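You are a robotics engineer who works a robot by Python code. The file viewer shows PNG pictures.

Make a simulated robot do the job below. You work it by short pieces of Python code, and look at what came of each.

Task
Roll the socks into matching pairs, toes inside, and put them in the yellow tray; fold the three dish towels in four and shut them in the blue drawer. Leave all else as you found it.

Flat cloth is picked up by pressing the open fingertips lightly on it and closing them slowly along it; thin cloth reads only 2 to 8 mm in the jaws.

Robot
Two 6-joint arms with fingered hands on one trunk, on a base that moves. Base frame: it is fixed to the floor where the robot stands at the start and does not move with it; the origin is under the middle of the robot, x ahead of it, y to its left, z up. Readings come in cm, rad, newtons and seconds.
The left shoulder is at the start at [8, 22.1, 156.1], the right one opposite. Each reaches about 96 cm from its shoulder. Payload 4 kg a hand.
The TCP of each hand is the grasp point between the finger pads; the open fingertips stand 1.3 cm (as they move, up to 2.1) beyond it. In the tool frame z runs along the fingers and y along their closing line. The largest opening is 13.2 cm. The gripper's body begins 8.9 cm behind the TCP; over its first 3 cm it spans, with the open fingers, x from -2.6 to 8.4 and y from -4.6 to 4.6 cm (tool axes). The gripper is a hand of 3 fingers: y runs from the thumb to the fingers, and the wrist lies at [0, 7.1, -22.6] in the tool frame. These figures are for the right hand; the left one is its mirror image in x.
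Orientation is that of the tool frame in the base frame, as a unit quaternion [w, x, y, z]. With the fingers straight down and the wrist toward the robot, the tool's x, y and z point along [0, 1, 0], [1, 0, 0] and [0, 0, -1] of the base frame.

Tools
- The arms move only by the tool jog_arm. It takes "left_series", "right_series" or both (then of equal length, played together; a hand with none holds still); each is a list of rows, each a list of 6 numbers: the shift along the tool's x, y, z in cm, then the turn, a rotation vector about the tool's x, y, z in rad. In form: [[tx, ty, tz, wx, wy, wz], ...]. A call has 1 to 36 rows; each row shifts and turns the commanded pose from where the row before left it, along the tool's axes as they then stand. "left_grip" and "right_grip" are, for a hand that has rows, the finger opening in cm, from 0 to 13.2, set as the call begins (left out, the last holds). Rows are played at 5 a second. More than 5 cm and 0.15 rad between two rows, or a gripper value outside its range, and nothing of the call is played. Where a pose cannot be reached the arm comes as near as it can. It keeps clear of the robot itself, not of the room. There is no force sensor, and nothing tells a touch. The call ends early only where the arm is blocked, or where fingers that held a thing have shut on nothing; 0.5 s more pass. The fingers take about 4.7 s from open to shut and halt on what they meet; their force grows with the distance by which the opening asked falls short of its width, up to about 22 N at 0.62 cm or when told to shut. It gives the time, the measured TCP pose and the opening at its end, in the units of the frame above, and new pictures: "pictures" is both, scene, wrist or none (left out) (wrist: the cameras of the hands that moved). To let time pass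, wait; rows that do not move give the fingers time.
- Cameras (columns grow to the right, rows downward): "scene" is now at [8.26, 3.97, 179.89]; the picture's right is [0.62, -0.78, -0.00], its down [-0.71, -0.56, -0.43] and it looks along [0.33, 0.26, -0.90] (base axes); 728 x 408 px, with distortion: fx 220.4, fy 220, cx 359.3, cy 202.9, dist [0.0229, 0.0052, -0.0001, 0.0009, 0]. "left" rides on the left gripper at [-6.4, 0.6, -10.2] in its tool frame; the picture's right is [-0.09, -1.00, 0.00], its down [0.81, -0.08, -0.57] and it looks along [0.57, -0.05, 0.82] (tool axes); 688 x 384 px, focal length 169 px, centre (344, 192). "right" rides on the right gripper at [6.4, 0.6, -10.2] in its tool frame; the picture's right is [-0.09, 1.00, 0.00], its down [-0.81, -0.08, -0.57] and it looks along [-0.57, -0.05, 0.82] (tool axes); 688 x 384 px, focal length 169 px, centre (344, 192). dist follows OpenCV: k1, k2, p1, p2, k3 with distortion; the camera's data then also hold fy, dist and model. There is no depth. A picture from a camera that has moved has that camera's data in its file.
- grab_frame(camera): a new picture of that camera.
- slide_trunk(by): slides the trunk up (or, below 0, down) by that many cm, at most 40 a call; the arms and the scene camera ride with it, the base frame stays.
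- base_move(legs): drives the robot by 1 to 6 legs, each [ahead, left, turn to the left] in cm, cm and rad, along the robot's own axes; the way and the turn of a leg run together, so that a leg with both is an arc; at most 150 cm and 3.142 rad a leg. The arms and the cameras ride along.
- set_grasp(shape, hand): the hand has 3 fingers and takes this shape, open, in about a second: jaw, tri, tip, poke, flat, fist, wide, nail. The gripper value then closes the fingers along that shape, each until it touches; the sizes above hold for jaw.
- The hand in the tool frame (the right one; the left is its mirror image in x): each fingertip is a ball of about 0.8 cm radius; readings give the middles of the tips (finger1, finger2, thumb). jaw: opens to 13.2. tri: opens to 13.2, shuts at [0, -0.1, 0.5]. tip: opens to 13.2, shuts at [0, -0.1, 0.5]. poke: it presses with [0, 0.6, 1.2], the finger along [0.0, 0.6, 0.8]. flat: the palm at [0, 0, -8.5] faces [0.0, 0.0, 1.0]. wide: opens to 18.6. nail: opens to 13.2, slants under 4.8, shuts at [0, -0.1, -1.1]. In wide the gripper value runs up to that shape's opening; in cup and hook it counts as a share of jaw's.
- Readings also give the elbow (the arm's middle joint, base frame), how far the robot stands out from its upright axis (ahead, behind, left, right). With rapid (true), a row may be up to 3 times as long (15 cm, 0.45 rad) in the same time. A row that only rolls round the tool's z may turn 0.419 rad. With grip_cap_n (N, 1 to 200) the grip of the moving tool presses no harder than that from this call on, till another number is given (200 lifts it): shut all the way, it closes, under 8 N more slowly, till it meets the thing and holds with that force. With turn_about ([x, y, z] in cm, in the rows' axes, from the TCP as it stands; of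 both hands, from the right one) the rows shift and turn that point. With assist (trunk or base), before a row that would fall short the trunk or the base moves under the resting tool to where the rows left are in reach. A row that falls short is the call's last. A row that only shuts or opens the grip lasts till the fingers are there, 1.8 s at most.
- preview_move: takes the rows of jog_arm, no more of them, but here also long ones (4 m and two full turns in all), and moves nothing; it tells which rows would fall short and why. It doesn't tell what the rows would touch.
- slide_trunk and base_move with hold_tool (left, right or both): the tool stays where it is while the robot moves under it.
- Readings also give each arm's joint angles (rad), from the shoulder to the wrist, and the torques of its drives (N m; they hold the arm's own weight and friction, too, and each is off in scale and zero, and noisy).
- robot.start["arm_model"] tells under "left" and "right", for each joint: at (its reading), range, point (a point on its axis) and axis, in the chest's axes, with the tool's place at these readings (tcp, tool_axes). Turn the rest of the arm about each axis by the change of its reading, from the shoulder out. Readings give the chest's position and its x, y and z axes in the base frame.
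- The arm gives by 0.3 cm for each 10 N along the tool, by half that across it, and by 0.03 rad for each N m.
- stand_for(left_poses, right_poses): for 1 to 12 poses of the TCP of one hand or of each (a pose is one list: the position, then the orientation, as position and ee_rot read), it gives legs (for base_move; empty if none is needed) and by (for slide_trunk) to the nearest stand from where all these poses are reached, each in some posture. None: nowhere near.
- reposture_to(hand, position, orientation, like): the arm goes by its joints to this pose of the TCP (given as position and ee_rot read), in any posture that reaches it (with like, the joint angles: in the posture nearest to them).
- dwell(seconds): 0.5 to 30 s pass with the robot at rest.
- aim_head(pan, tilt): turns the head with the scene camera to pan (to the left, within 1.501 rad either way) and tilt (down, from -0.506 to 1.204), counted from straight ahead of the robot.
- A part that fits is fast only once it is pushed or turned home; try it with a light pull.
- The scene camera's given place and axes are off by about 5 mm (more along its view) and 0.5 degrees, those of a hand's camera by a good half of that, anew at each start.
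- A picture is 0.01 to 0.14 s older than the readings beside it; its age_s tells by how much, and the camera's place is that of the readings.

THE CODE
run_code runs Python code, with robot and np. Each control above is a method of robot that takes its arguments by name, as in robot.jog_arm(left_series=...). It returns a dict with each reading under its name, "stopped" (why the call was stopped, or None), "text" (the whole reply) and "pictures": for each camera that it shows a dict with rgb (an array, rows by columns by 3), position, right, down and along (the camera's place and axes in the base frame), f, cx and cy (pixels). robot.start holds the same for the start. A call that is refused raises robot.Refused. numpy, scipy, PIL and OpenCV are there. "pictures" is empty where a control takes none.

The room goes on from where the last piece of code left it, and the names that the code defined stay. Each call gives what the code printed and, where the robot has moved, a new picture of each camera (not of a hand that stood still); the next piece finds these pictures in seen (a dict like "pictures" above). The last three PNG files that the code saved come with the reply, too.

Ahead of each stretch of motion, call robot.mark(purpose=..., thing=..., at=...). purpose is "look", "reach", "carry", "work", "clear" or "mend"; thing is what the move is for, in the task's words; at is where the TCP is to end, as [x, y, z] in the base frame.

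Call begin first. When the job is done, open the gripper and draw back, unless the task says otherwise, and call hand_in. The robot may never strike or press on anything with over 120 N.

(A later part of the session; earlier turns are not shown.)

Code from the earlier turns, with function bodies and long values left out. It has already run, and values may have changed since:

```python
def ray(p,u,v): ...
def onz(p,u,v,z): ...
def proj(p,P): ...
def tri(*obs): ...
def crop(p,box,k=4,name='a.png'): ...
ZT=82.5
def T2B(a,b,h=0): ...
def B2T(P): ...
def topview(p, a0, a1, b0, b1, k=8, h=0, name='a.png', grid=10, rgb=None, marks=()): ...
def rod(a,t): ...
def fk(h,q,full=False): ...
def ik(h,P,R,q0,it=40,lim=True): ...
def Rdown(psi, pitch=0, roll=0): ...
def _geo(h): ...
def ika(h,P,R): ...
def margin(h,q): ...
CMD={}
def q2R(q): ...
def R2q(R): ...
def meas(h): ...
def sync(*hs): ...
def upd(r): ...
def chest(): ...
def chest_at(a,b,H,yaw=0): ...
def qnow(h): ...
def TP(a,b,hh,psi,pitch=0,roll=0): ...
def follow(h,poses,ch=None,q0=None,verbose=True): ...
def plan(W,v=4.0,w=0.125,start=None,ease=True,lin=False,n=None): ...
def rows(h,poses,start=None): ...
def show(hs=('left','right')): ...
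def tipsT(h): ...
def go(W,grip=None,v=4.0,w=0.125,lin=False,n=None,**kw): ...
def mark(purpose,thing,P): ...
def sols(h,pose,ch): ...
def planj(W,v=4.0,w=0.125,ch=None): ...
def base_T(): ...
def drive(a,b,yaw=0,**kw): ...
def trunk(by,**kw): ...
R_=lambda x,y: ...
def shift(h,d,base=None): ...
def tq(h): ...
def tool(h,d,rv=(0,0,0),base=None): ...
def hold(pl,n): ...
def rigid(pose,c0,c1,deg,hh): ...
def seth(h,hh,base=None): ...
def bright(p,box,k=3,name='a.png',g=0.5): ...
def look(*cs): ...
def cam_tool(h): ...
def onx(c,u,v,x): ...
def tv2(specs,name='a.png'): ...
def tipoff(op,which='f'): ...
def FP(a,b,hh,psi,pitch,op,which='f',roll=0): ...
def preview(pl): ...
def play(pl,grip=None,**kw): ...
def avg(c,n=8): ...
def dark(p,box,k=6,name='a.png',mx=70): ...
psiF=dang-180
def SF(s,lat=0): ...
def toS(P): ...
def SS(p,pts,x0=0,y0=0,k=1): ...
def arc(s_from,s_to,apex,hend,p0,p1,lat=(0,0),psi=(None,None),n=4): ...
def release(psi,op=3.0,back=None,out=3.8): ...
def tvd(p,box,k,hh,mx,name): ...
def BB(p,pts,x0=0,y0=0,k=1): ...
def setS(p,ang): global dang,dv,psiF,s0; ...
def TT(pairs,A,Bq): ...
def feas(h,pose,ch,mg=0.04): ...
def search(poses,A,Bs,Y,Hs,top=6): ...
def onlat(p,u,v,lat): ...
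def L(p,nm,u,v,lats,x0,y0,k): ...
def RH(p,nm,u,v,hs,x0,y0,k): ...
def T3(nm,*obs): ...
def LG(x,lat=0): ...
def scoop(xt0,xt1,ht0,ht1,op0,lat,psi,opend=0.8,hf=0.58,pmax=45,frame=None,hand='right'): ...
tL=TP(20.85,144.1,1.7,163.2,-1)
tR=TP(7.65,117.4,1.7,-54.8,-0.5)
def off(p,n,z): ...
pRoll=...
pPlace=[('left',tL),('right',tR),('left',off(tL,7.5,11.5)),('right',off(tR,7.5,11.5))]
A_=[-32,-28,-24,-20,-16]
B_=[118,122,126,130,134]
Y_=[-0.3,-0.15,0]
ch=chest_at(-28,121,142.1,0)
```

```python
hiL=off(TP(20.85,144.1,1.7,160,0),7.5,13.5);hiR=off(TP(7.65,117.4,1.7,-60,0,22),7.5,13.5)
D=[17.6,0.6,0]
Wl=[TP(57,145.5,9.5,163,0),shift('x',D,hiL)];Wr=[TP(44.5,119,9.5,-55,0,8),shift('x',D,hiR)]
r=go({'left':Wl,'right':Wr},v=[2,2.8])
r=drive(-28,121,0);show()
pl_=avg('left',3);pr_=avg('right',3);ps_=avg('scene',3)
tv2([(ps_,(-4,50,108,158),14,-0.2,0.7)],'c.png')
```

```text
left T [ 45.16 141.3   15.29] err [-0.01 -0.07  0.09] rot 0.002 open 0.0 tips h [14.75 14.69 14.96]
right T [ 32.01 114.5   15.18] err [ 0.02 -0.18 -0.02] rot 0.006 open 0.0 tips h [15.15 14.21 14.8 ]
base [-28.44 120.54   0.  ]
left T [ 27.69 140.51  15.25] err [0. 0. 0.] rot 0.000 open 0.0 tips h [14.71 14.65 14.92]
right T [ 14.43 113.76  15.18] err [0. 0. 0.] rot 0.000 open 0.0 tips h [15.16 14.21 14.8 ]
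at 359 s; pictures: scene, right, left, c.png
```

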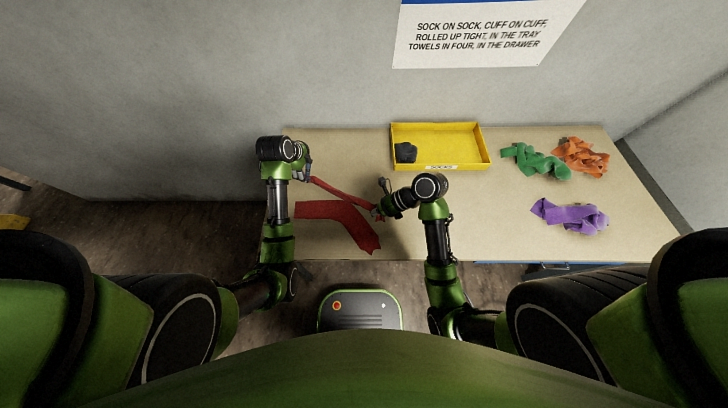

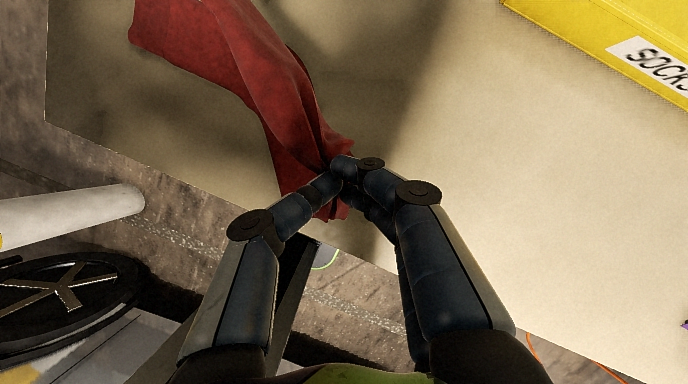

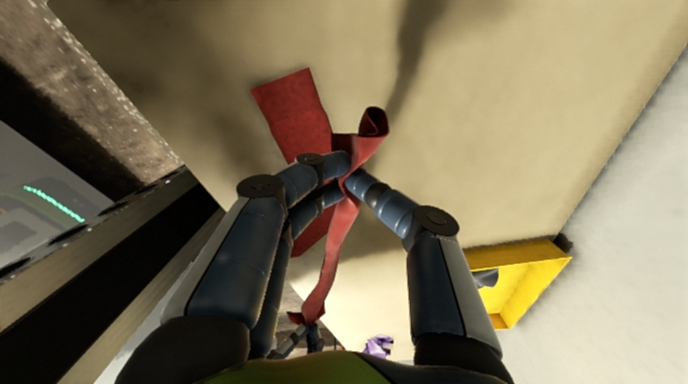

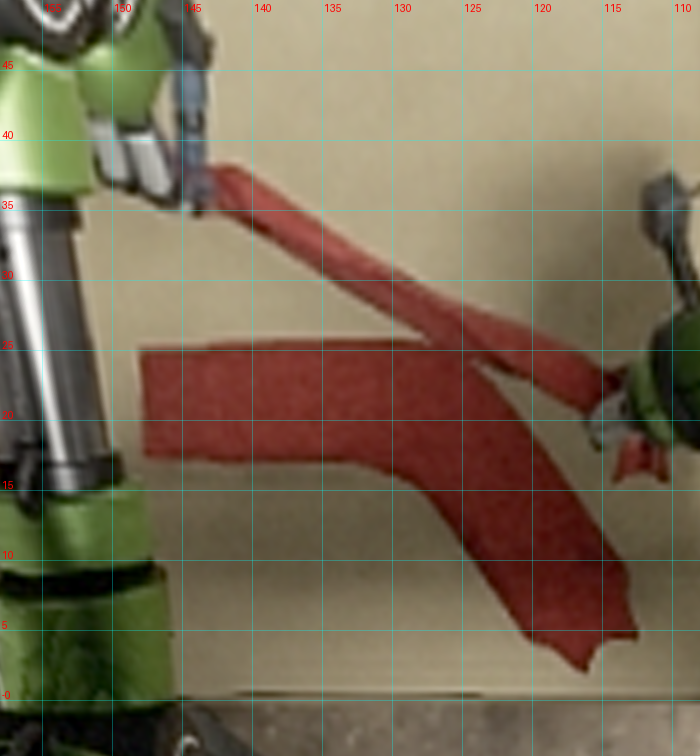

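```python
pl_=avg('left',4);pr_=avg('right',4);ps_=avg('scene',4)
bright(pr_,(110,0,410,240),4,'a.png',0.6);bright(pl_,(240,60,420,350),3,'b.png',0.8);bright(ps_,(280,155,410,265),8,'c.png',0.7)
```

```text
at 359 s; pictures: a.png, b.png, c.png
```

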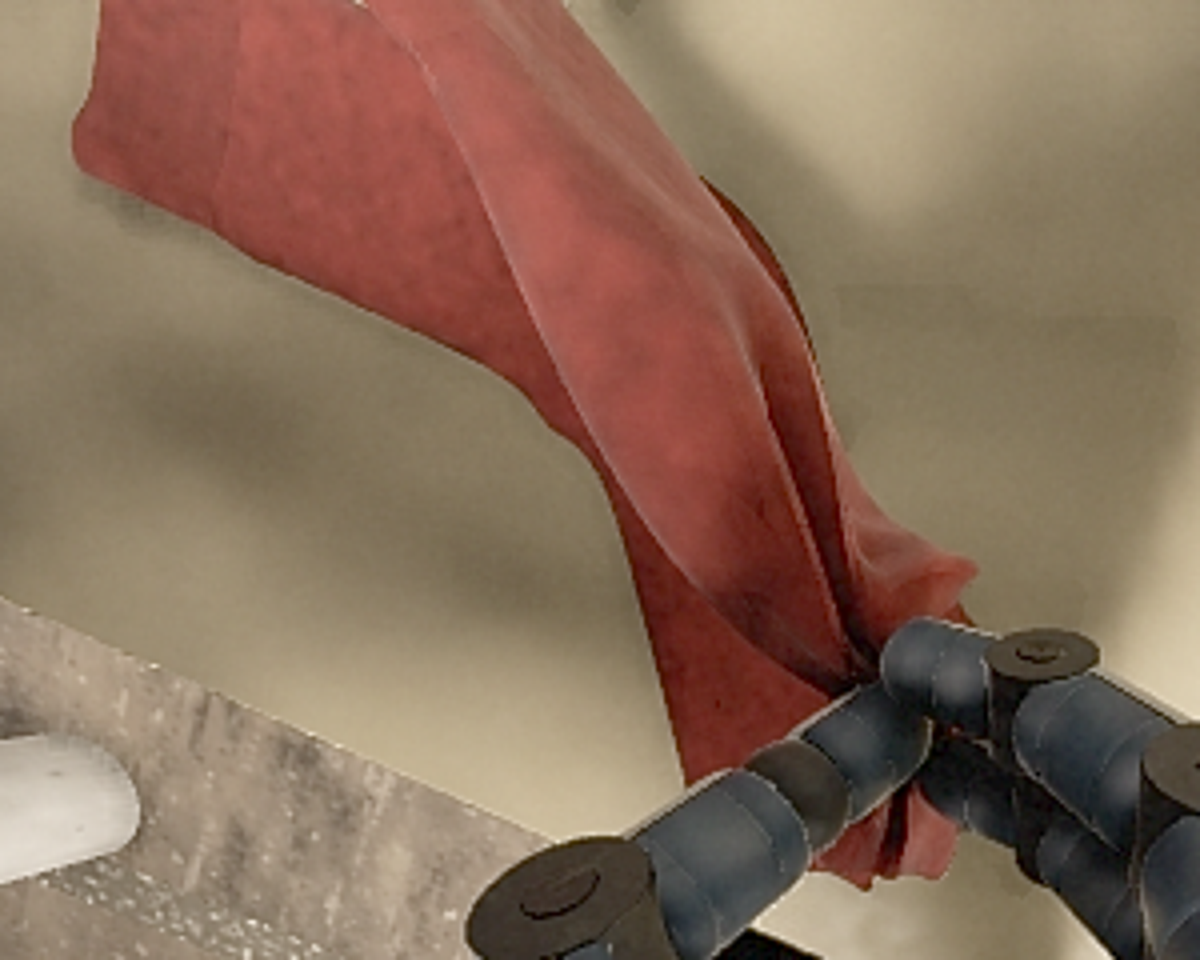

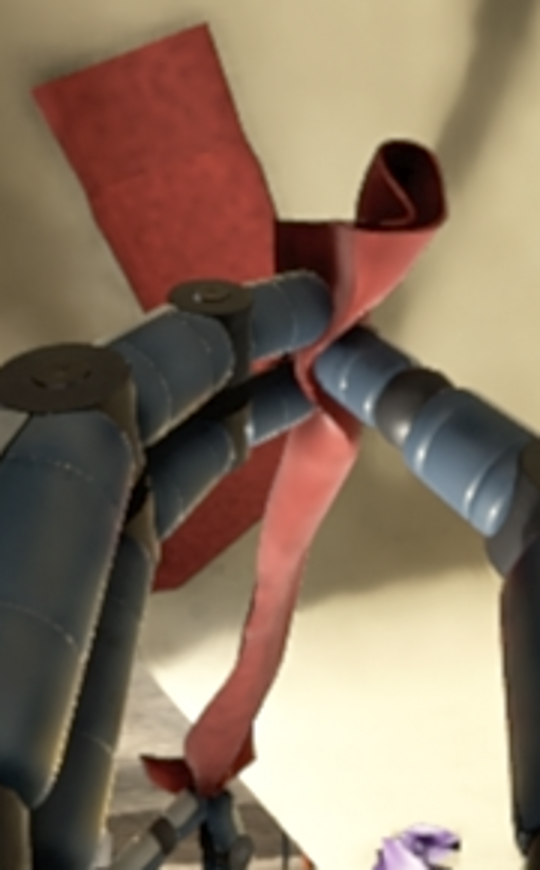

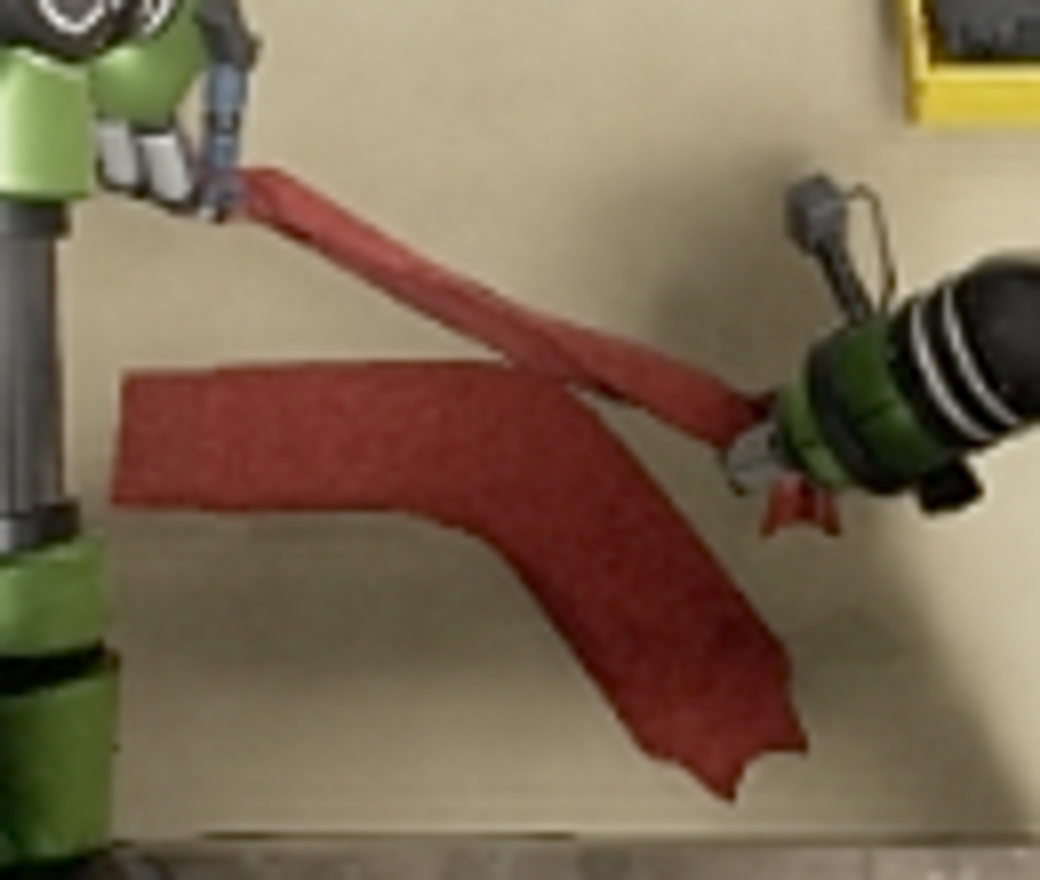

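```python
T3('heel',(ps_,280+560/8,155+378/8),(pr_,110+760/4,255/4),(pl_,240+250/3,60+620/3))
T3('heel sr',(ps_,280+560/8,155+378/8),(pr_,110+760/4,255/4))
for h_ in(2,4,6,8):print(h_,B2T(onz(ps_,280+560/8,155+378/8,ZT+h_)).round(1),[B2T(onz(pr_,110+u/4,v/4,ZT+h_)).round(1)[:2] for u,v in[(700,178),(760,255),(805,335)]],B2T(onz(pl_,240+250/3,60+620/3,ZT+h_)).round(1))
BB(pl_,[('B cuff in',33,90,-0.05),('B cuff out',207,24,-0.05)],240,60,3)
tv2([(pr_,(0,30,108,152),16,-0.1,0.7)],'a.png')
```

```text
heel S [18.8 -3.1] T [ 20.3 122.9   9.7] [1.36 1.89 0.85]
heel sr S [22.4 -3.7] T [ 23.5 124.5   2.5] [0.43 0.43]
2 [ 23.3 124.4   2. ] [array([ 25.3, 127.6]), array([ 24., 125.]), array([ 22.5, 122.8])] [ 14.4 110.6   2. ]
4 [ 22.3 124.3   4. ] [array([ 24.6, 126.5]), array([ 23.4, 124.2]), array([ 22. , 122.1])] [ 15.7 113.6   4. ]
6 [ 21.3 124.2   6. ] [array([ 23.9, 125.5]), array([ 22.8, 123.3]), array([ 21.5, 121.4])] [ 16.9 116.7   6. ]
8 [ 20.2 124.1   8. ] [array([ 23.2, 124.4]), array([ 22.2, 122.5]), array([ 21. , 120.8])] [ 18.2 119.8   8. ]
B cuff in -0.05 [ 17.21 148.04]
B cuff out -0.05 [ 25.3  148.25]
at 359 s; pictures: a.png
```

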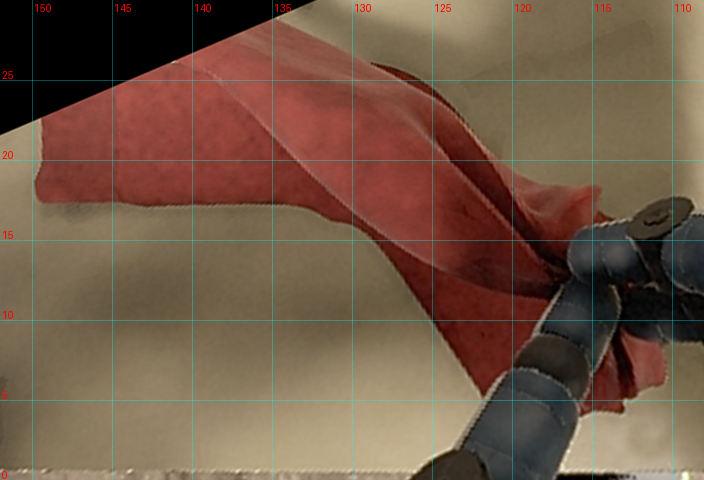

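```python
fL=lambda ps,pi=0: TP(20.75,144.27,0,ps,pi)
fR=lambda ps,ro: TP(7.65,117.35,0,ps,-0.5,ro)
seq=[(10.8,12.0,160,-59,18),(10.6,9.6,160,-58,13),(8,8.4,161,-57,10),(4.6,6.4,162,-56,5),(2,4.3,162,-55,2),(0.4,2.7,162.3,-54.8,0)]
Wl=[off(fL(s[2]),s[0],s[1]) for s in seq];Wr=[off(fR(s[3],s[4]),s[0],s[1]) for s in seq]
pl=plan({'left':Wl,'right':Wr},v=[2,1.3,1.3,1.3,1.2,1.0]);follow('right',pl['right']);follow('left',pl['left'])
r=play(pl)
pl_=avg('left',4);pr_=avg('right',4);ps_=avg('scene',4)
bright(pr_,(200,0,480,260),4,'a.png',0.6);bright(pl_,(220,50,460,350),3,'b.png',0.8);tv2([(ps_,(-4,36,108,158),18,0,0.7)],'c.png')
```

```text
right n 16 margins [1.48 1.07 0.4  2.02 0.05 1.47] maxstep 0.08 end [-0.39 -0.09  1.87  0.71 -1.88  1.53] min|q6| 1.88
left n 16 margins [1.76 1.06 0.66 2.57 0.59 0.17] maxstep 0.07 end [ 0.11 -0.09  1.87  0.29 -1.13  2.7 ] min|q6| 1.13
left T [ 21.01 144.11   2.76] err [-0.1   0.03  0.06] rot 0.006 open 0.0 tips h [2.23 2.16 2.43]
right T [  7.97 117.17   2.76] err [-0.04  0.    0.06] rot 0.003 open 0.0 tips h [2.25 2.19 2.35]
at 363 s; pictures: scene, right, left, a.png, b.png, c.png
```

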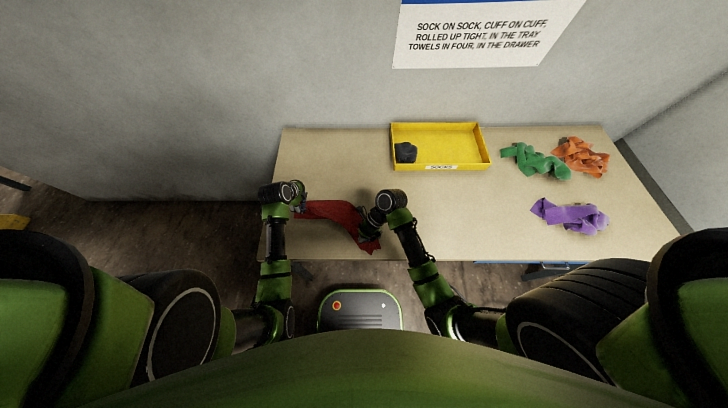

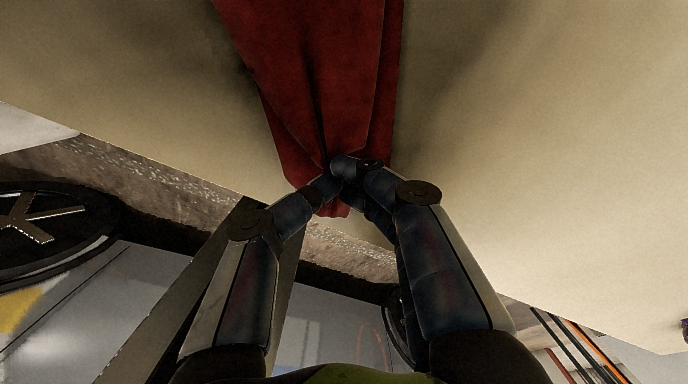

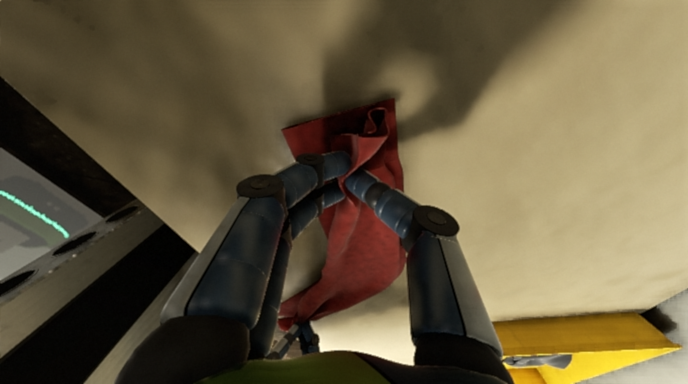

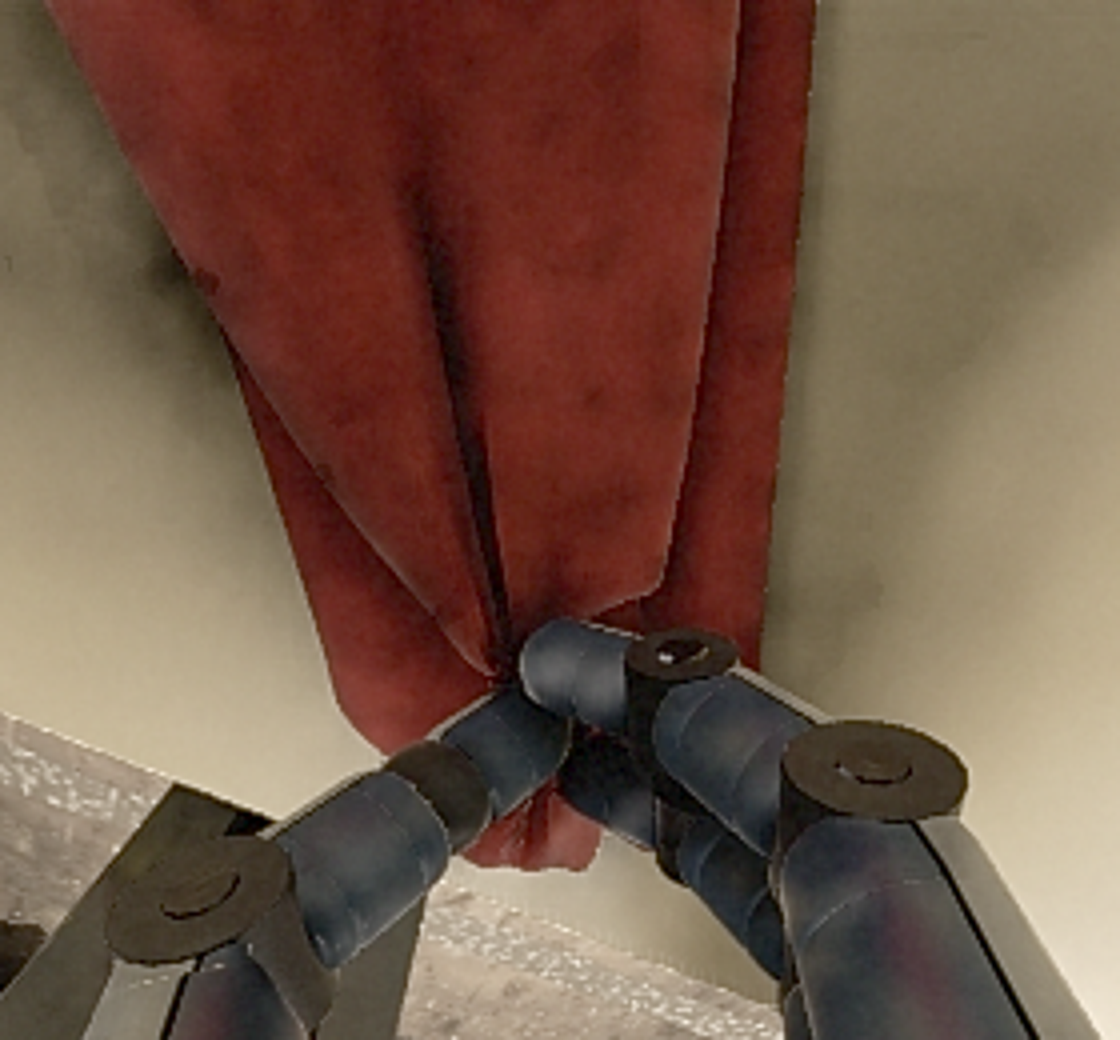

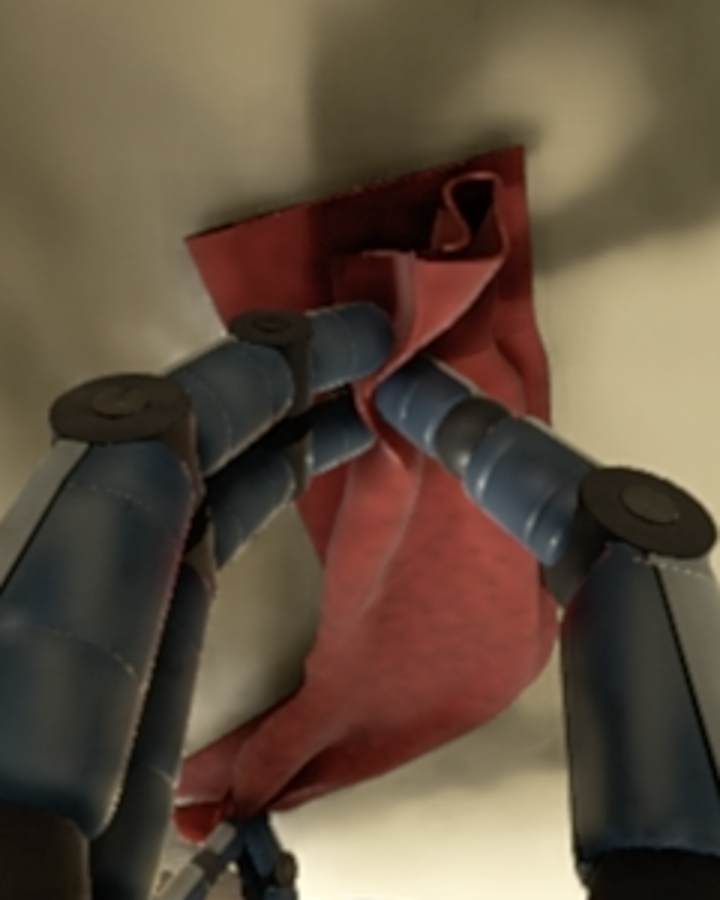

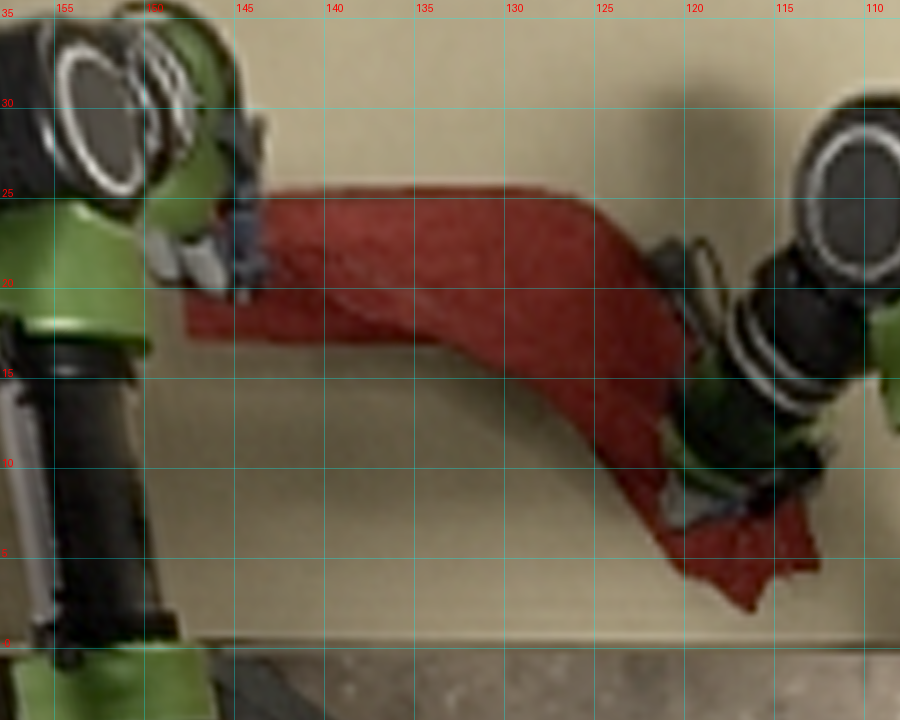

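```python
go({'left':[off(fL(162.3),0.1,2.0)],'right':[off(fR(-54.8,0),0.1,1.9)]},n=2,quiet=True)
mark('clear','red socks',off(fR(-54.8,0),0,6))
play(hold({'left':[CMD['left']],'right':[CMD['right']]},7),grip={'left':4.4,'right':4.2},quiet=True)
pl_=avg('left',4);pr_=avg('right',4)
bright(pr_,(200,0,480,260),4,'a.png',0.6);bright(pl_,(220,50,460,350),3,'b.png',0.8);show()
```

```text
left T [ 20.77 144.25   2.04] err [-0.07  0.03  0.04] rot 0.006 open 4.45 tips h [1.55 1.5  1.69]
right T [  7.6  117.33   1.98] err [-0.13  0.04  0.08] rot 0.004 open 4.26 tips h [1.48 1.51 1.56]
at 366 s; pictures: scene, right, left, a.png, b.png
```

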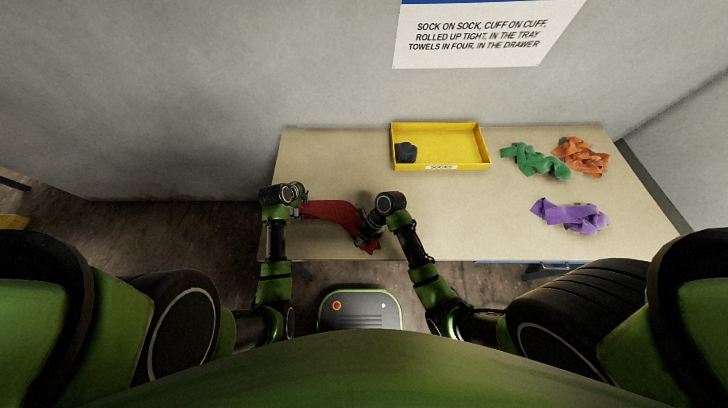

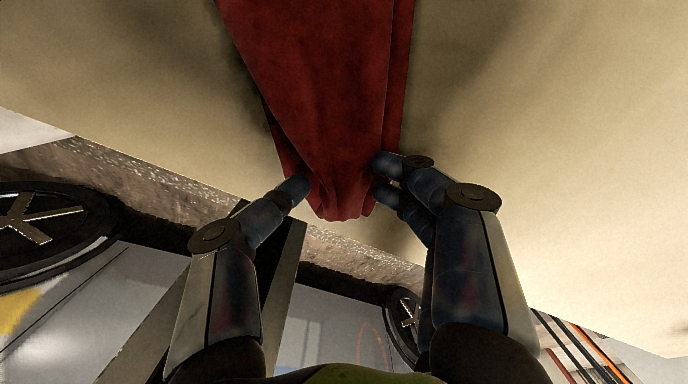

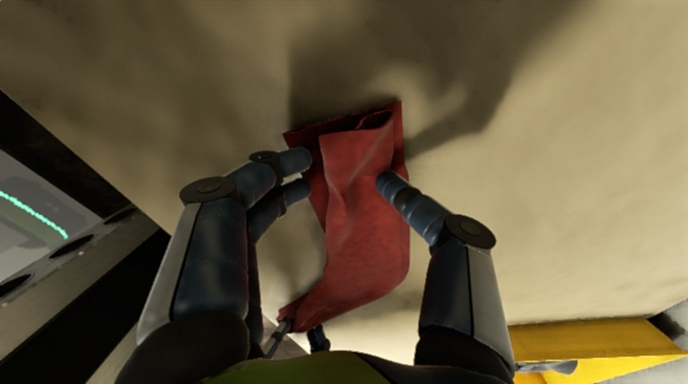

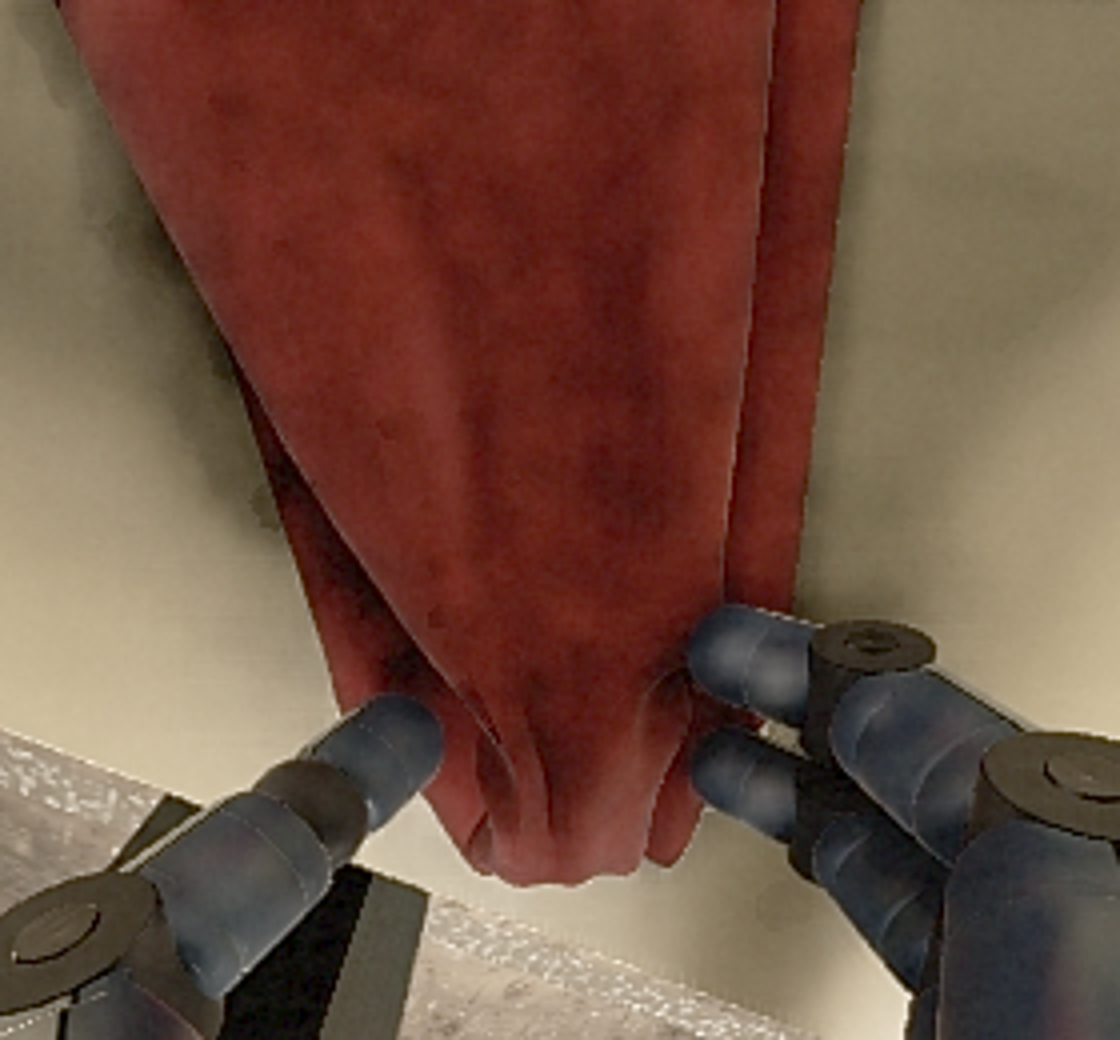

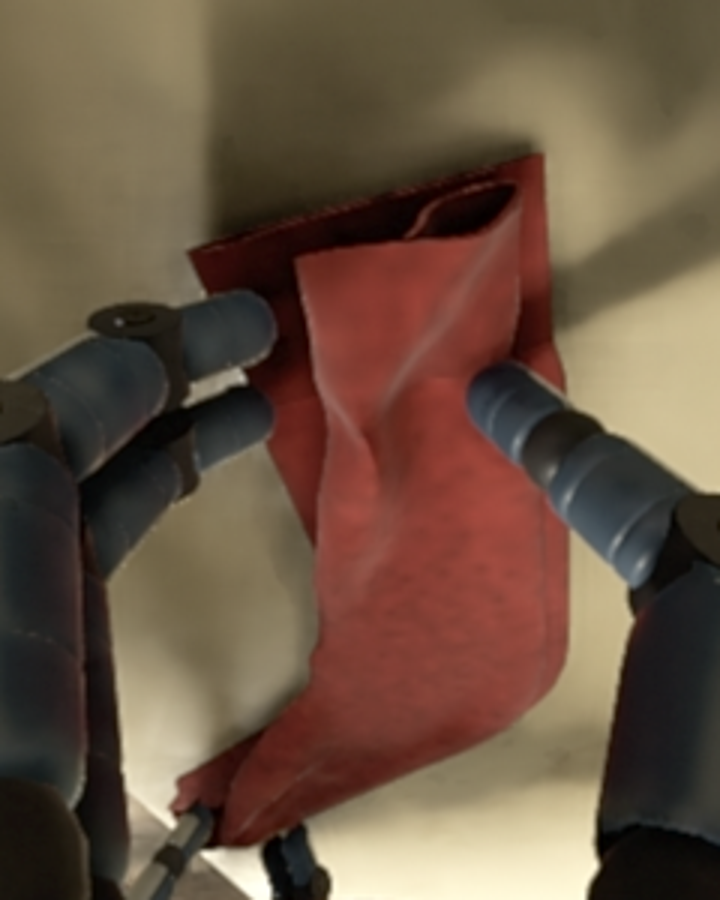

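```python
Wl=[seth('left',4.5),TP(21,141,9,138,14)];Wr=[seth('right',4.5),TP(7.5,116.5,7.5,-85,0),TP(6.5,116,8.5,-118,2)]
Wl=[Wl[0],TP(21,142.5,7,150,6),Wl[1]]
mark('reach','red socks',TP(*SF(3,0),1.4,psiF,0))
pl=plan({'left':Wl,'right':Wr},v=2.5,w=0.145);follow('right',pl['right']);follow('left',pl['left'])
for st in[(-24,134,-0.3),(-25,133,-0.25)]:
    ch=chest_at(st[0],st[1],142.1,st[2]);print([round(feas(h,p,ch),2) for h,p in [('left',Wl[-1]),('right',Wr[-1])]+pRoll])
r=play(pl,grip={'left':0.3,'right':2.4})
pl_=avg('left',4);pr_=avg('right',4);ps_=avg('scene',4)
tv2([(pr_,(-2,20,106,128),40,0.3,0.6)],'a.png');tv2([(ps_,(-4,36,108,158),18,0,0.7)],'c.png')
```

```text
right n 10 margins [1.44 0.84 0.34 2.14 0.12 0.5 ] maxstep 0.13 end [-0.43 -0.31  2.23  0.44 -1.32  2.51] min|q6| 1.32
left n 10 margins [1.66 1.03 0.55 2.12 0.71 0.3 ] maxstep 0.06 end [ 0.2  -0.12  2.02  0.74 -1.29  2.23] min|q6| 1.15
[np.float64(0.14), 0.35, 0.45, np.float64(0.13), np.float64(0.18), np.float64(0.09), np.float64(0.45), np.float64(0.08), np.float64(0.09)]
[np.float64(0.2), 0.34, 0.45, np.float64(0.12), np.float64(0.18), np.float64(0.08), np.float64(0.41), -0.04, np.float64(0.15)]
left T [ 20.92 141.01   9.03] err [-0.08  0.02  0.03] rot 0.003 open 0.26 tips h [8.34 8.25 8.92]
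right T [  6.45 115.99   8.55] err [-0.05 -0.01  0.05] rot 0.003 open 2.39 tips h [8.   7.92 8.28]
at 368 s; pictures: scene, right, left, a.png, c.png
```

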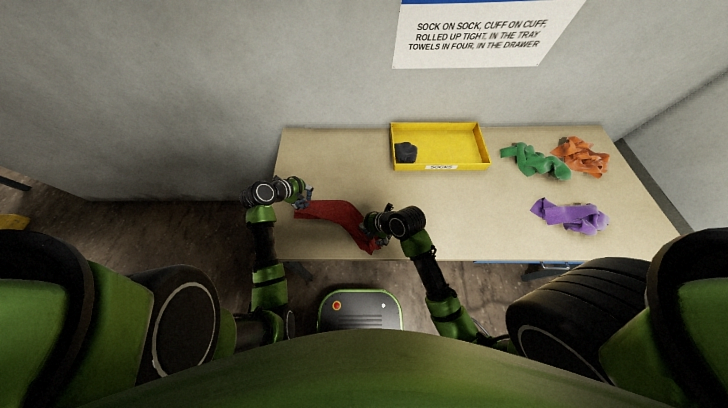

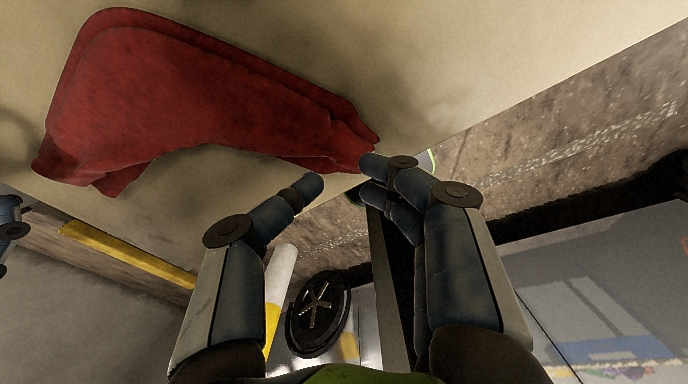

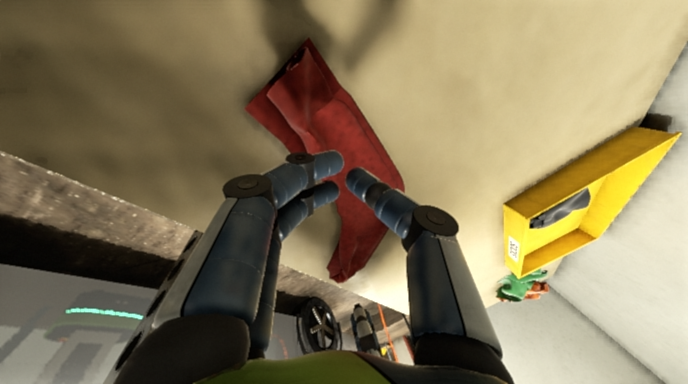

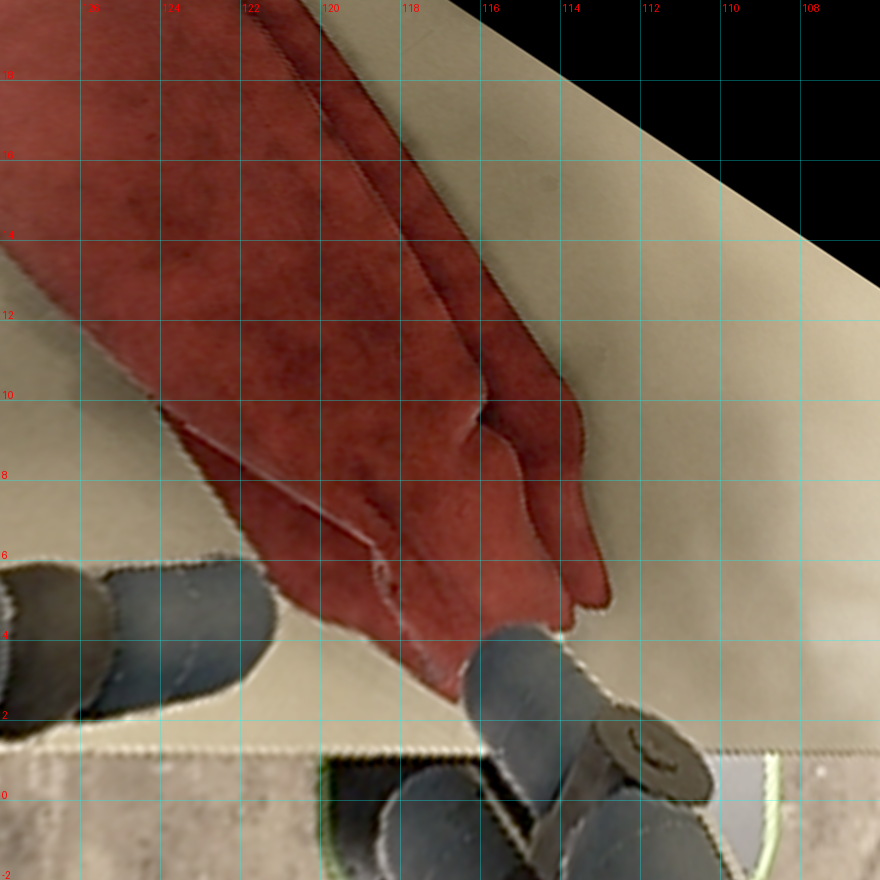

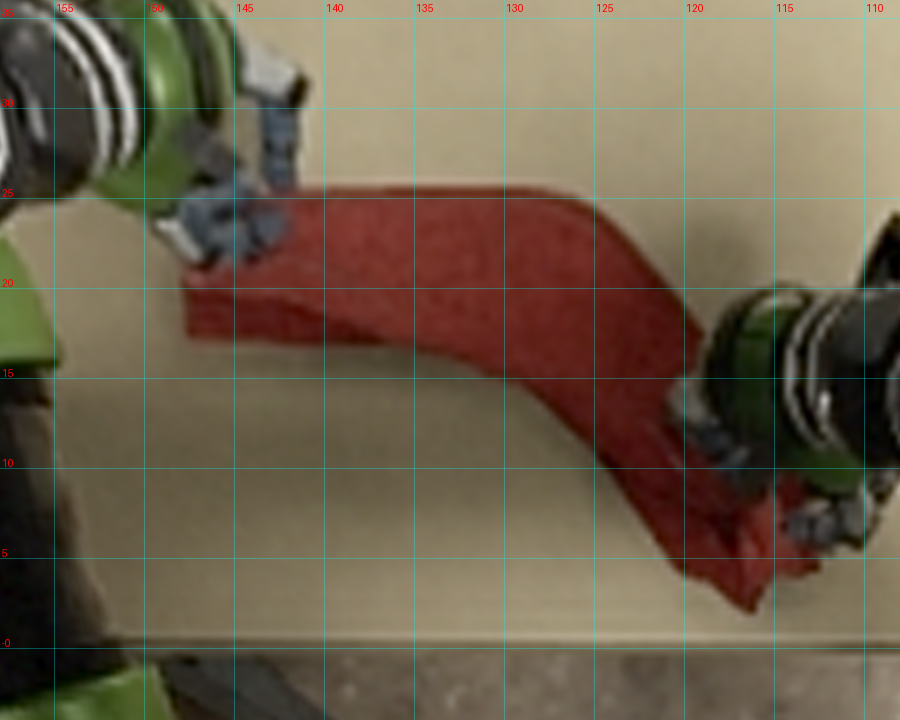

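```python
r=drive(-24.2,134,-0.3,hold_tool='both');show()
setS((3.45,114.7),36)
Wl=[TP(14,136,8,130,32),FP(*SF(10,11),5.5,124,48,0.3)];Wr=[TP(*SF(3,0),7.5,-132,2),TP(*SF(3,0),6,psiF,3)]
pl=plan({'left':Wl,'right':Wr},v=3,w=0.14);follow('right',pl['right']);follow('left',pl['left'])
r=play(pl)
pl_=avg('left',4);pr_=avg('right',4);ps_=avg('scene',4)
tv2([(pr_,(-2,20,106,128),40,0.3,0.6)],'a.png');bright(pl_,(260,20,440,230),5,'b.png',0.7);bright(pr_,(200,60,440,240),5,'c.png',0.6)
```

```text
base [-23.77 133.99  -0.3 ]
left T [ 20.93 141.15   9.04] err [0. 0. 0.] rot 0.000 open 0.26 tips h [8.35 8.26 8.93]
right T [  6.44 116.19   8.54] err [0. 0. 0.] rot 0.000 open 2.39 tips h [7.99 7.91 8.27]
right n 8 margins [1.53 0.73 0.32 2.22 0.47 0.49] maxstep 0.07 end [-0.34 -0.42  2.23  0.43 -1.18  2.51] min|q6| 1.18
left n 8 margins [ 1.1   0.34  0.3  -0.59  1.04  0.56] maxstep 1.04 end [-0.77 -0.81  2.05  3.45 -0.31 -0.29] min|q6| 0.24
left hand would fall short: row 8 (row 8: joint 4 at its end (1 is at the shoulder); short by 1.5 cm and 0.035 rad; another posture of the arm reaches the last pose; with assist the robot looks for a place from which the rows are in reach)
left n 8 margins [ 1.1   0.34  0.3  -0.59  1.04  0.56] maxstep 1.04 end [-0.77 -0.81  2.05  3.45 -0.31 -0.29] min|q6| 0.24
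right n 8 margins [1.53 0.73 0.32 2.22 0.47 0.49] maxstep 0.07 end [-0.34 -0.42  2.23  0.43 -1.18  2.51] min|q6| 1.18
Traceback (most recent call last):
  File "code142", line 5, in <module>
    r=play(pl)
  File "code31", line 12, in play
    raise RuntimeError('preview says short')
RuntimeError: preview says short
at 372 s; pictures: scene
```

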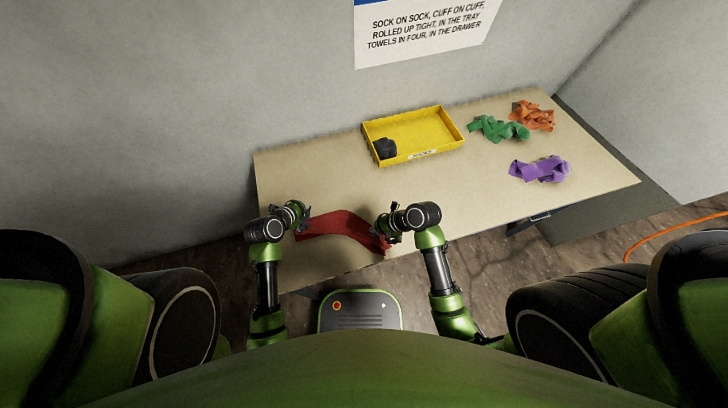

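```python
ch=chest()
for psi in(104,110,116,122):
  for pit in(40,48):
    print(psi,pit,[ (round(feas('left',p,ch),2),sols('left',p,ch)[0][[0,3,4]] if sols('left',p,ch) else None) for p in [FP(*SF(13,10),5.5,psi,pit,0.3),FP(*SF(9,5.5),4.5,psi,pit,0.3),FP(*SF(9,3.3),1.4,psi,pit,0.3),FP(*SF(15,3.3),1.8,psi,pit,0.3)]])
```

```text
104 40 [(np.float64(0.24), array([ 0.04,  1.45, -1.05])), (np.float64(0.43), array([-0.34,  1.45, -0.68])), (np.float64(0.39), array([-0.38,  1.53, -0.64])), (np.float64(0.43), array([-0.09,  1.46, -0.92]))]
104 48 [(np.float64(0.02), array([ 0.15,  1.63, -1.18])), (np.float64(0.52), array([-0.27,  1.75, -0.77])), (np.float64(0.49), array([-0.32,  1.83, -0.74])), (np.float64(0.34), array([-0.02,  1.68, -1.01]))]
110 40 [(np.float64(0.42), array([-0.05,  1.48, -0.86])), (np.float64(0.21), array([-0.45,  1.47, -0.46])), (np.float64(0.19), array([-0.48,  1.58, -0.44])), (np.float64(0.5), array([-0.16,  1.49, -0.75]))]
110 48 [(np.float64(0.17), array([ 0.07,  1.69, -1.  ])), (np.float64(0.31), array([-0.4 ,  1.9 , -0.56])), (np.float64(0.3), array([-0.43,  2.01, -0.55])), (np.float64(0.45), array([-0.09,  1.75, -0.85]))]
116 40 [(np.float64(0.37), array([-0.18,  1.53, -0.62])), (np.float64(-0.02), array([-0.59,  1.47, -0.23])), (np.float64(-0.03), array([-0.59,  1.69, -0.22])), (np.float64(0.31), array([-0.25,  1.53, -0.56]))]
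116 48 [(0.41, array([-0.07,  1.82, -0.77])), (np.float64(0.09), array([-0.55,  2.25, -0.34])), (np.float64(0.11), array([-0.57,  2.37, -0.36])), (np.float64(0.41), array([-0.19,  1.88, -0.66]))]
122 40 [(np.float64(0.1), array([-0.36,  1.62, -0.35])), (np.float64(-1.0), array([-0.73, -0.85, -0.02])), (np.float64(-0.22), array([-0.72,  0.2 ,  0.03])), (np.float64(0.1), array([-0.36,  1.58, -0.35]))]
122 48 [(np.float64(0.25), array([-0.28,  2.09, -0.5 ])), (-0.18, None), (-0.25, None), (np.float64(0.21), array([-0.32,  2.1 , -0.46]))]
at 372 s; pictures: none, as the robot has not moved
```

```python
PSL=110
Wl=[TP(15,136,8,124,30),FP(*SF(10.5,9.0),5.5,PSL,44,0.3)];Wr=[TP(*SF(3,0),7.5,-132,2),TP(*SF(3,0),6,psiF,3)]
pl=plan({'left':Wl,'right':Wr},v=3,w=0.14);follow('left',pl['left'])
r=play(pl)
pl_=avg('left',4);pr_=avg('right',4);ps_=avg('scene',4)
tv2([(pr_,(-2,20,106,128),40,0.3,0.6)],'a.png');bright(pl_,(260,20,440,230),5,'b.png',0.7);bright(pr_,(200,60,440,240),5,'c.png',0.6)
```

```text
left n 8 margins [1.64 0.44 0.3  1.2  1.02 0.59] maxstep 0.23 end [-0.23 -0.71  2.07  1.66 -0.7   1.36] min|q6| 0.70
left T [  6.78 127.9    6.5 ] err [ 0.03  0.04 -0.02] rot 0.003 open 0.26 tips h [5.54 5.44 6.95]
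right T [  5.92 116.45   6.03] err [ 0.04 -0.02  0.03] rot 0.002 open 2.39 tips h [5.45 5.36 5.8 ]
at 375 s; pictures: scene, right, left, a.png, b.png, c.png
```

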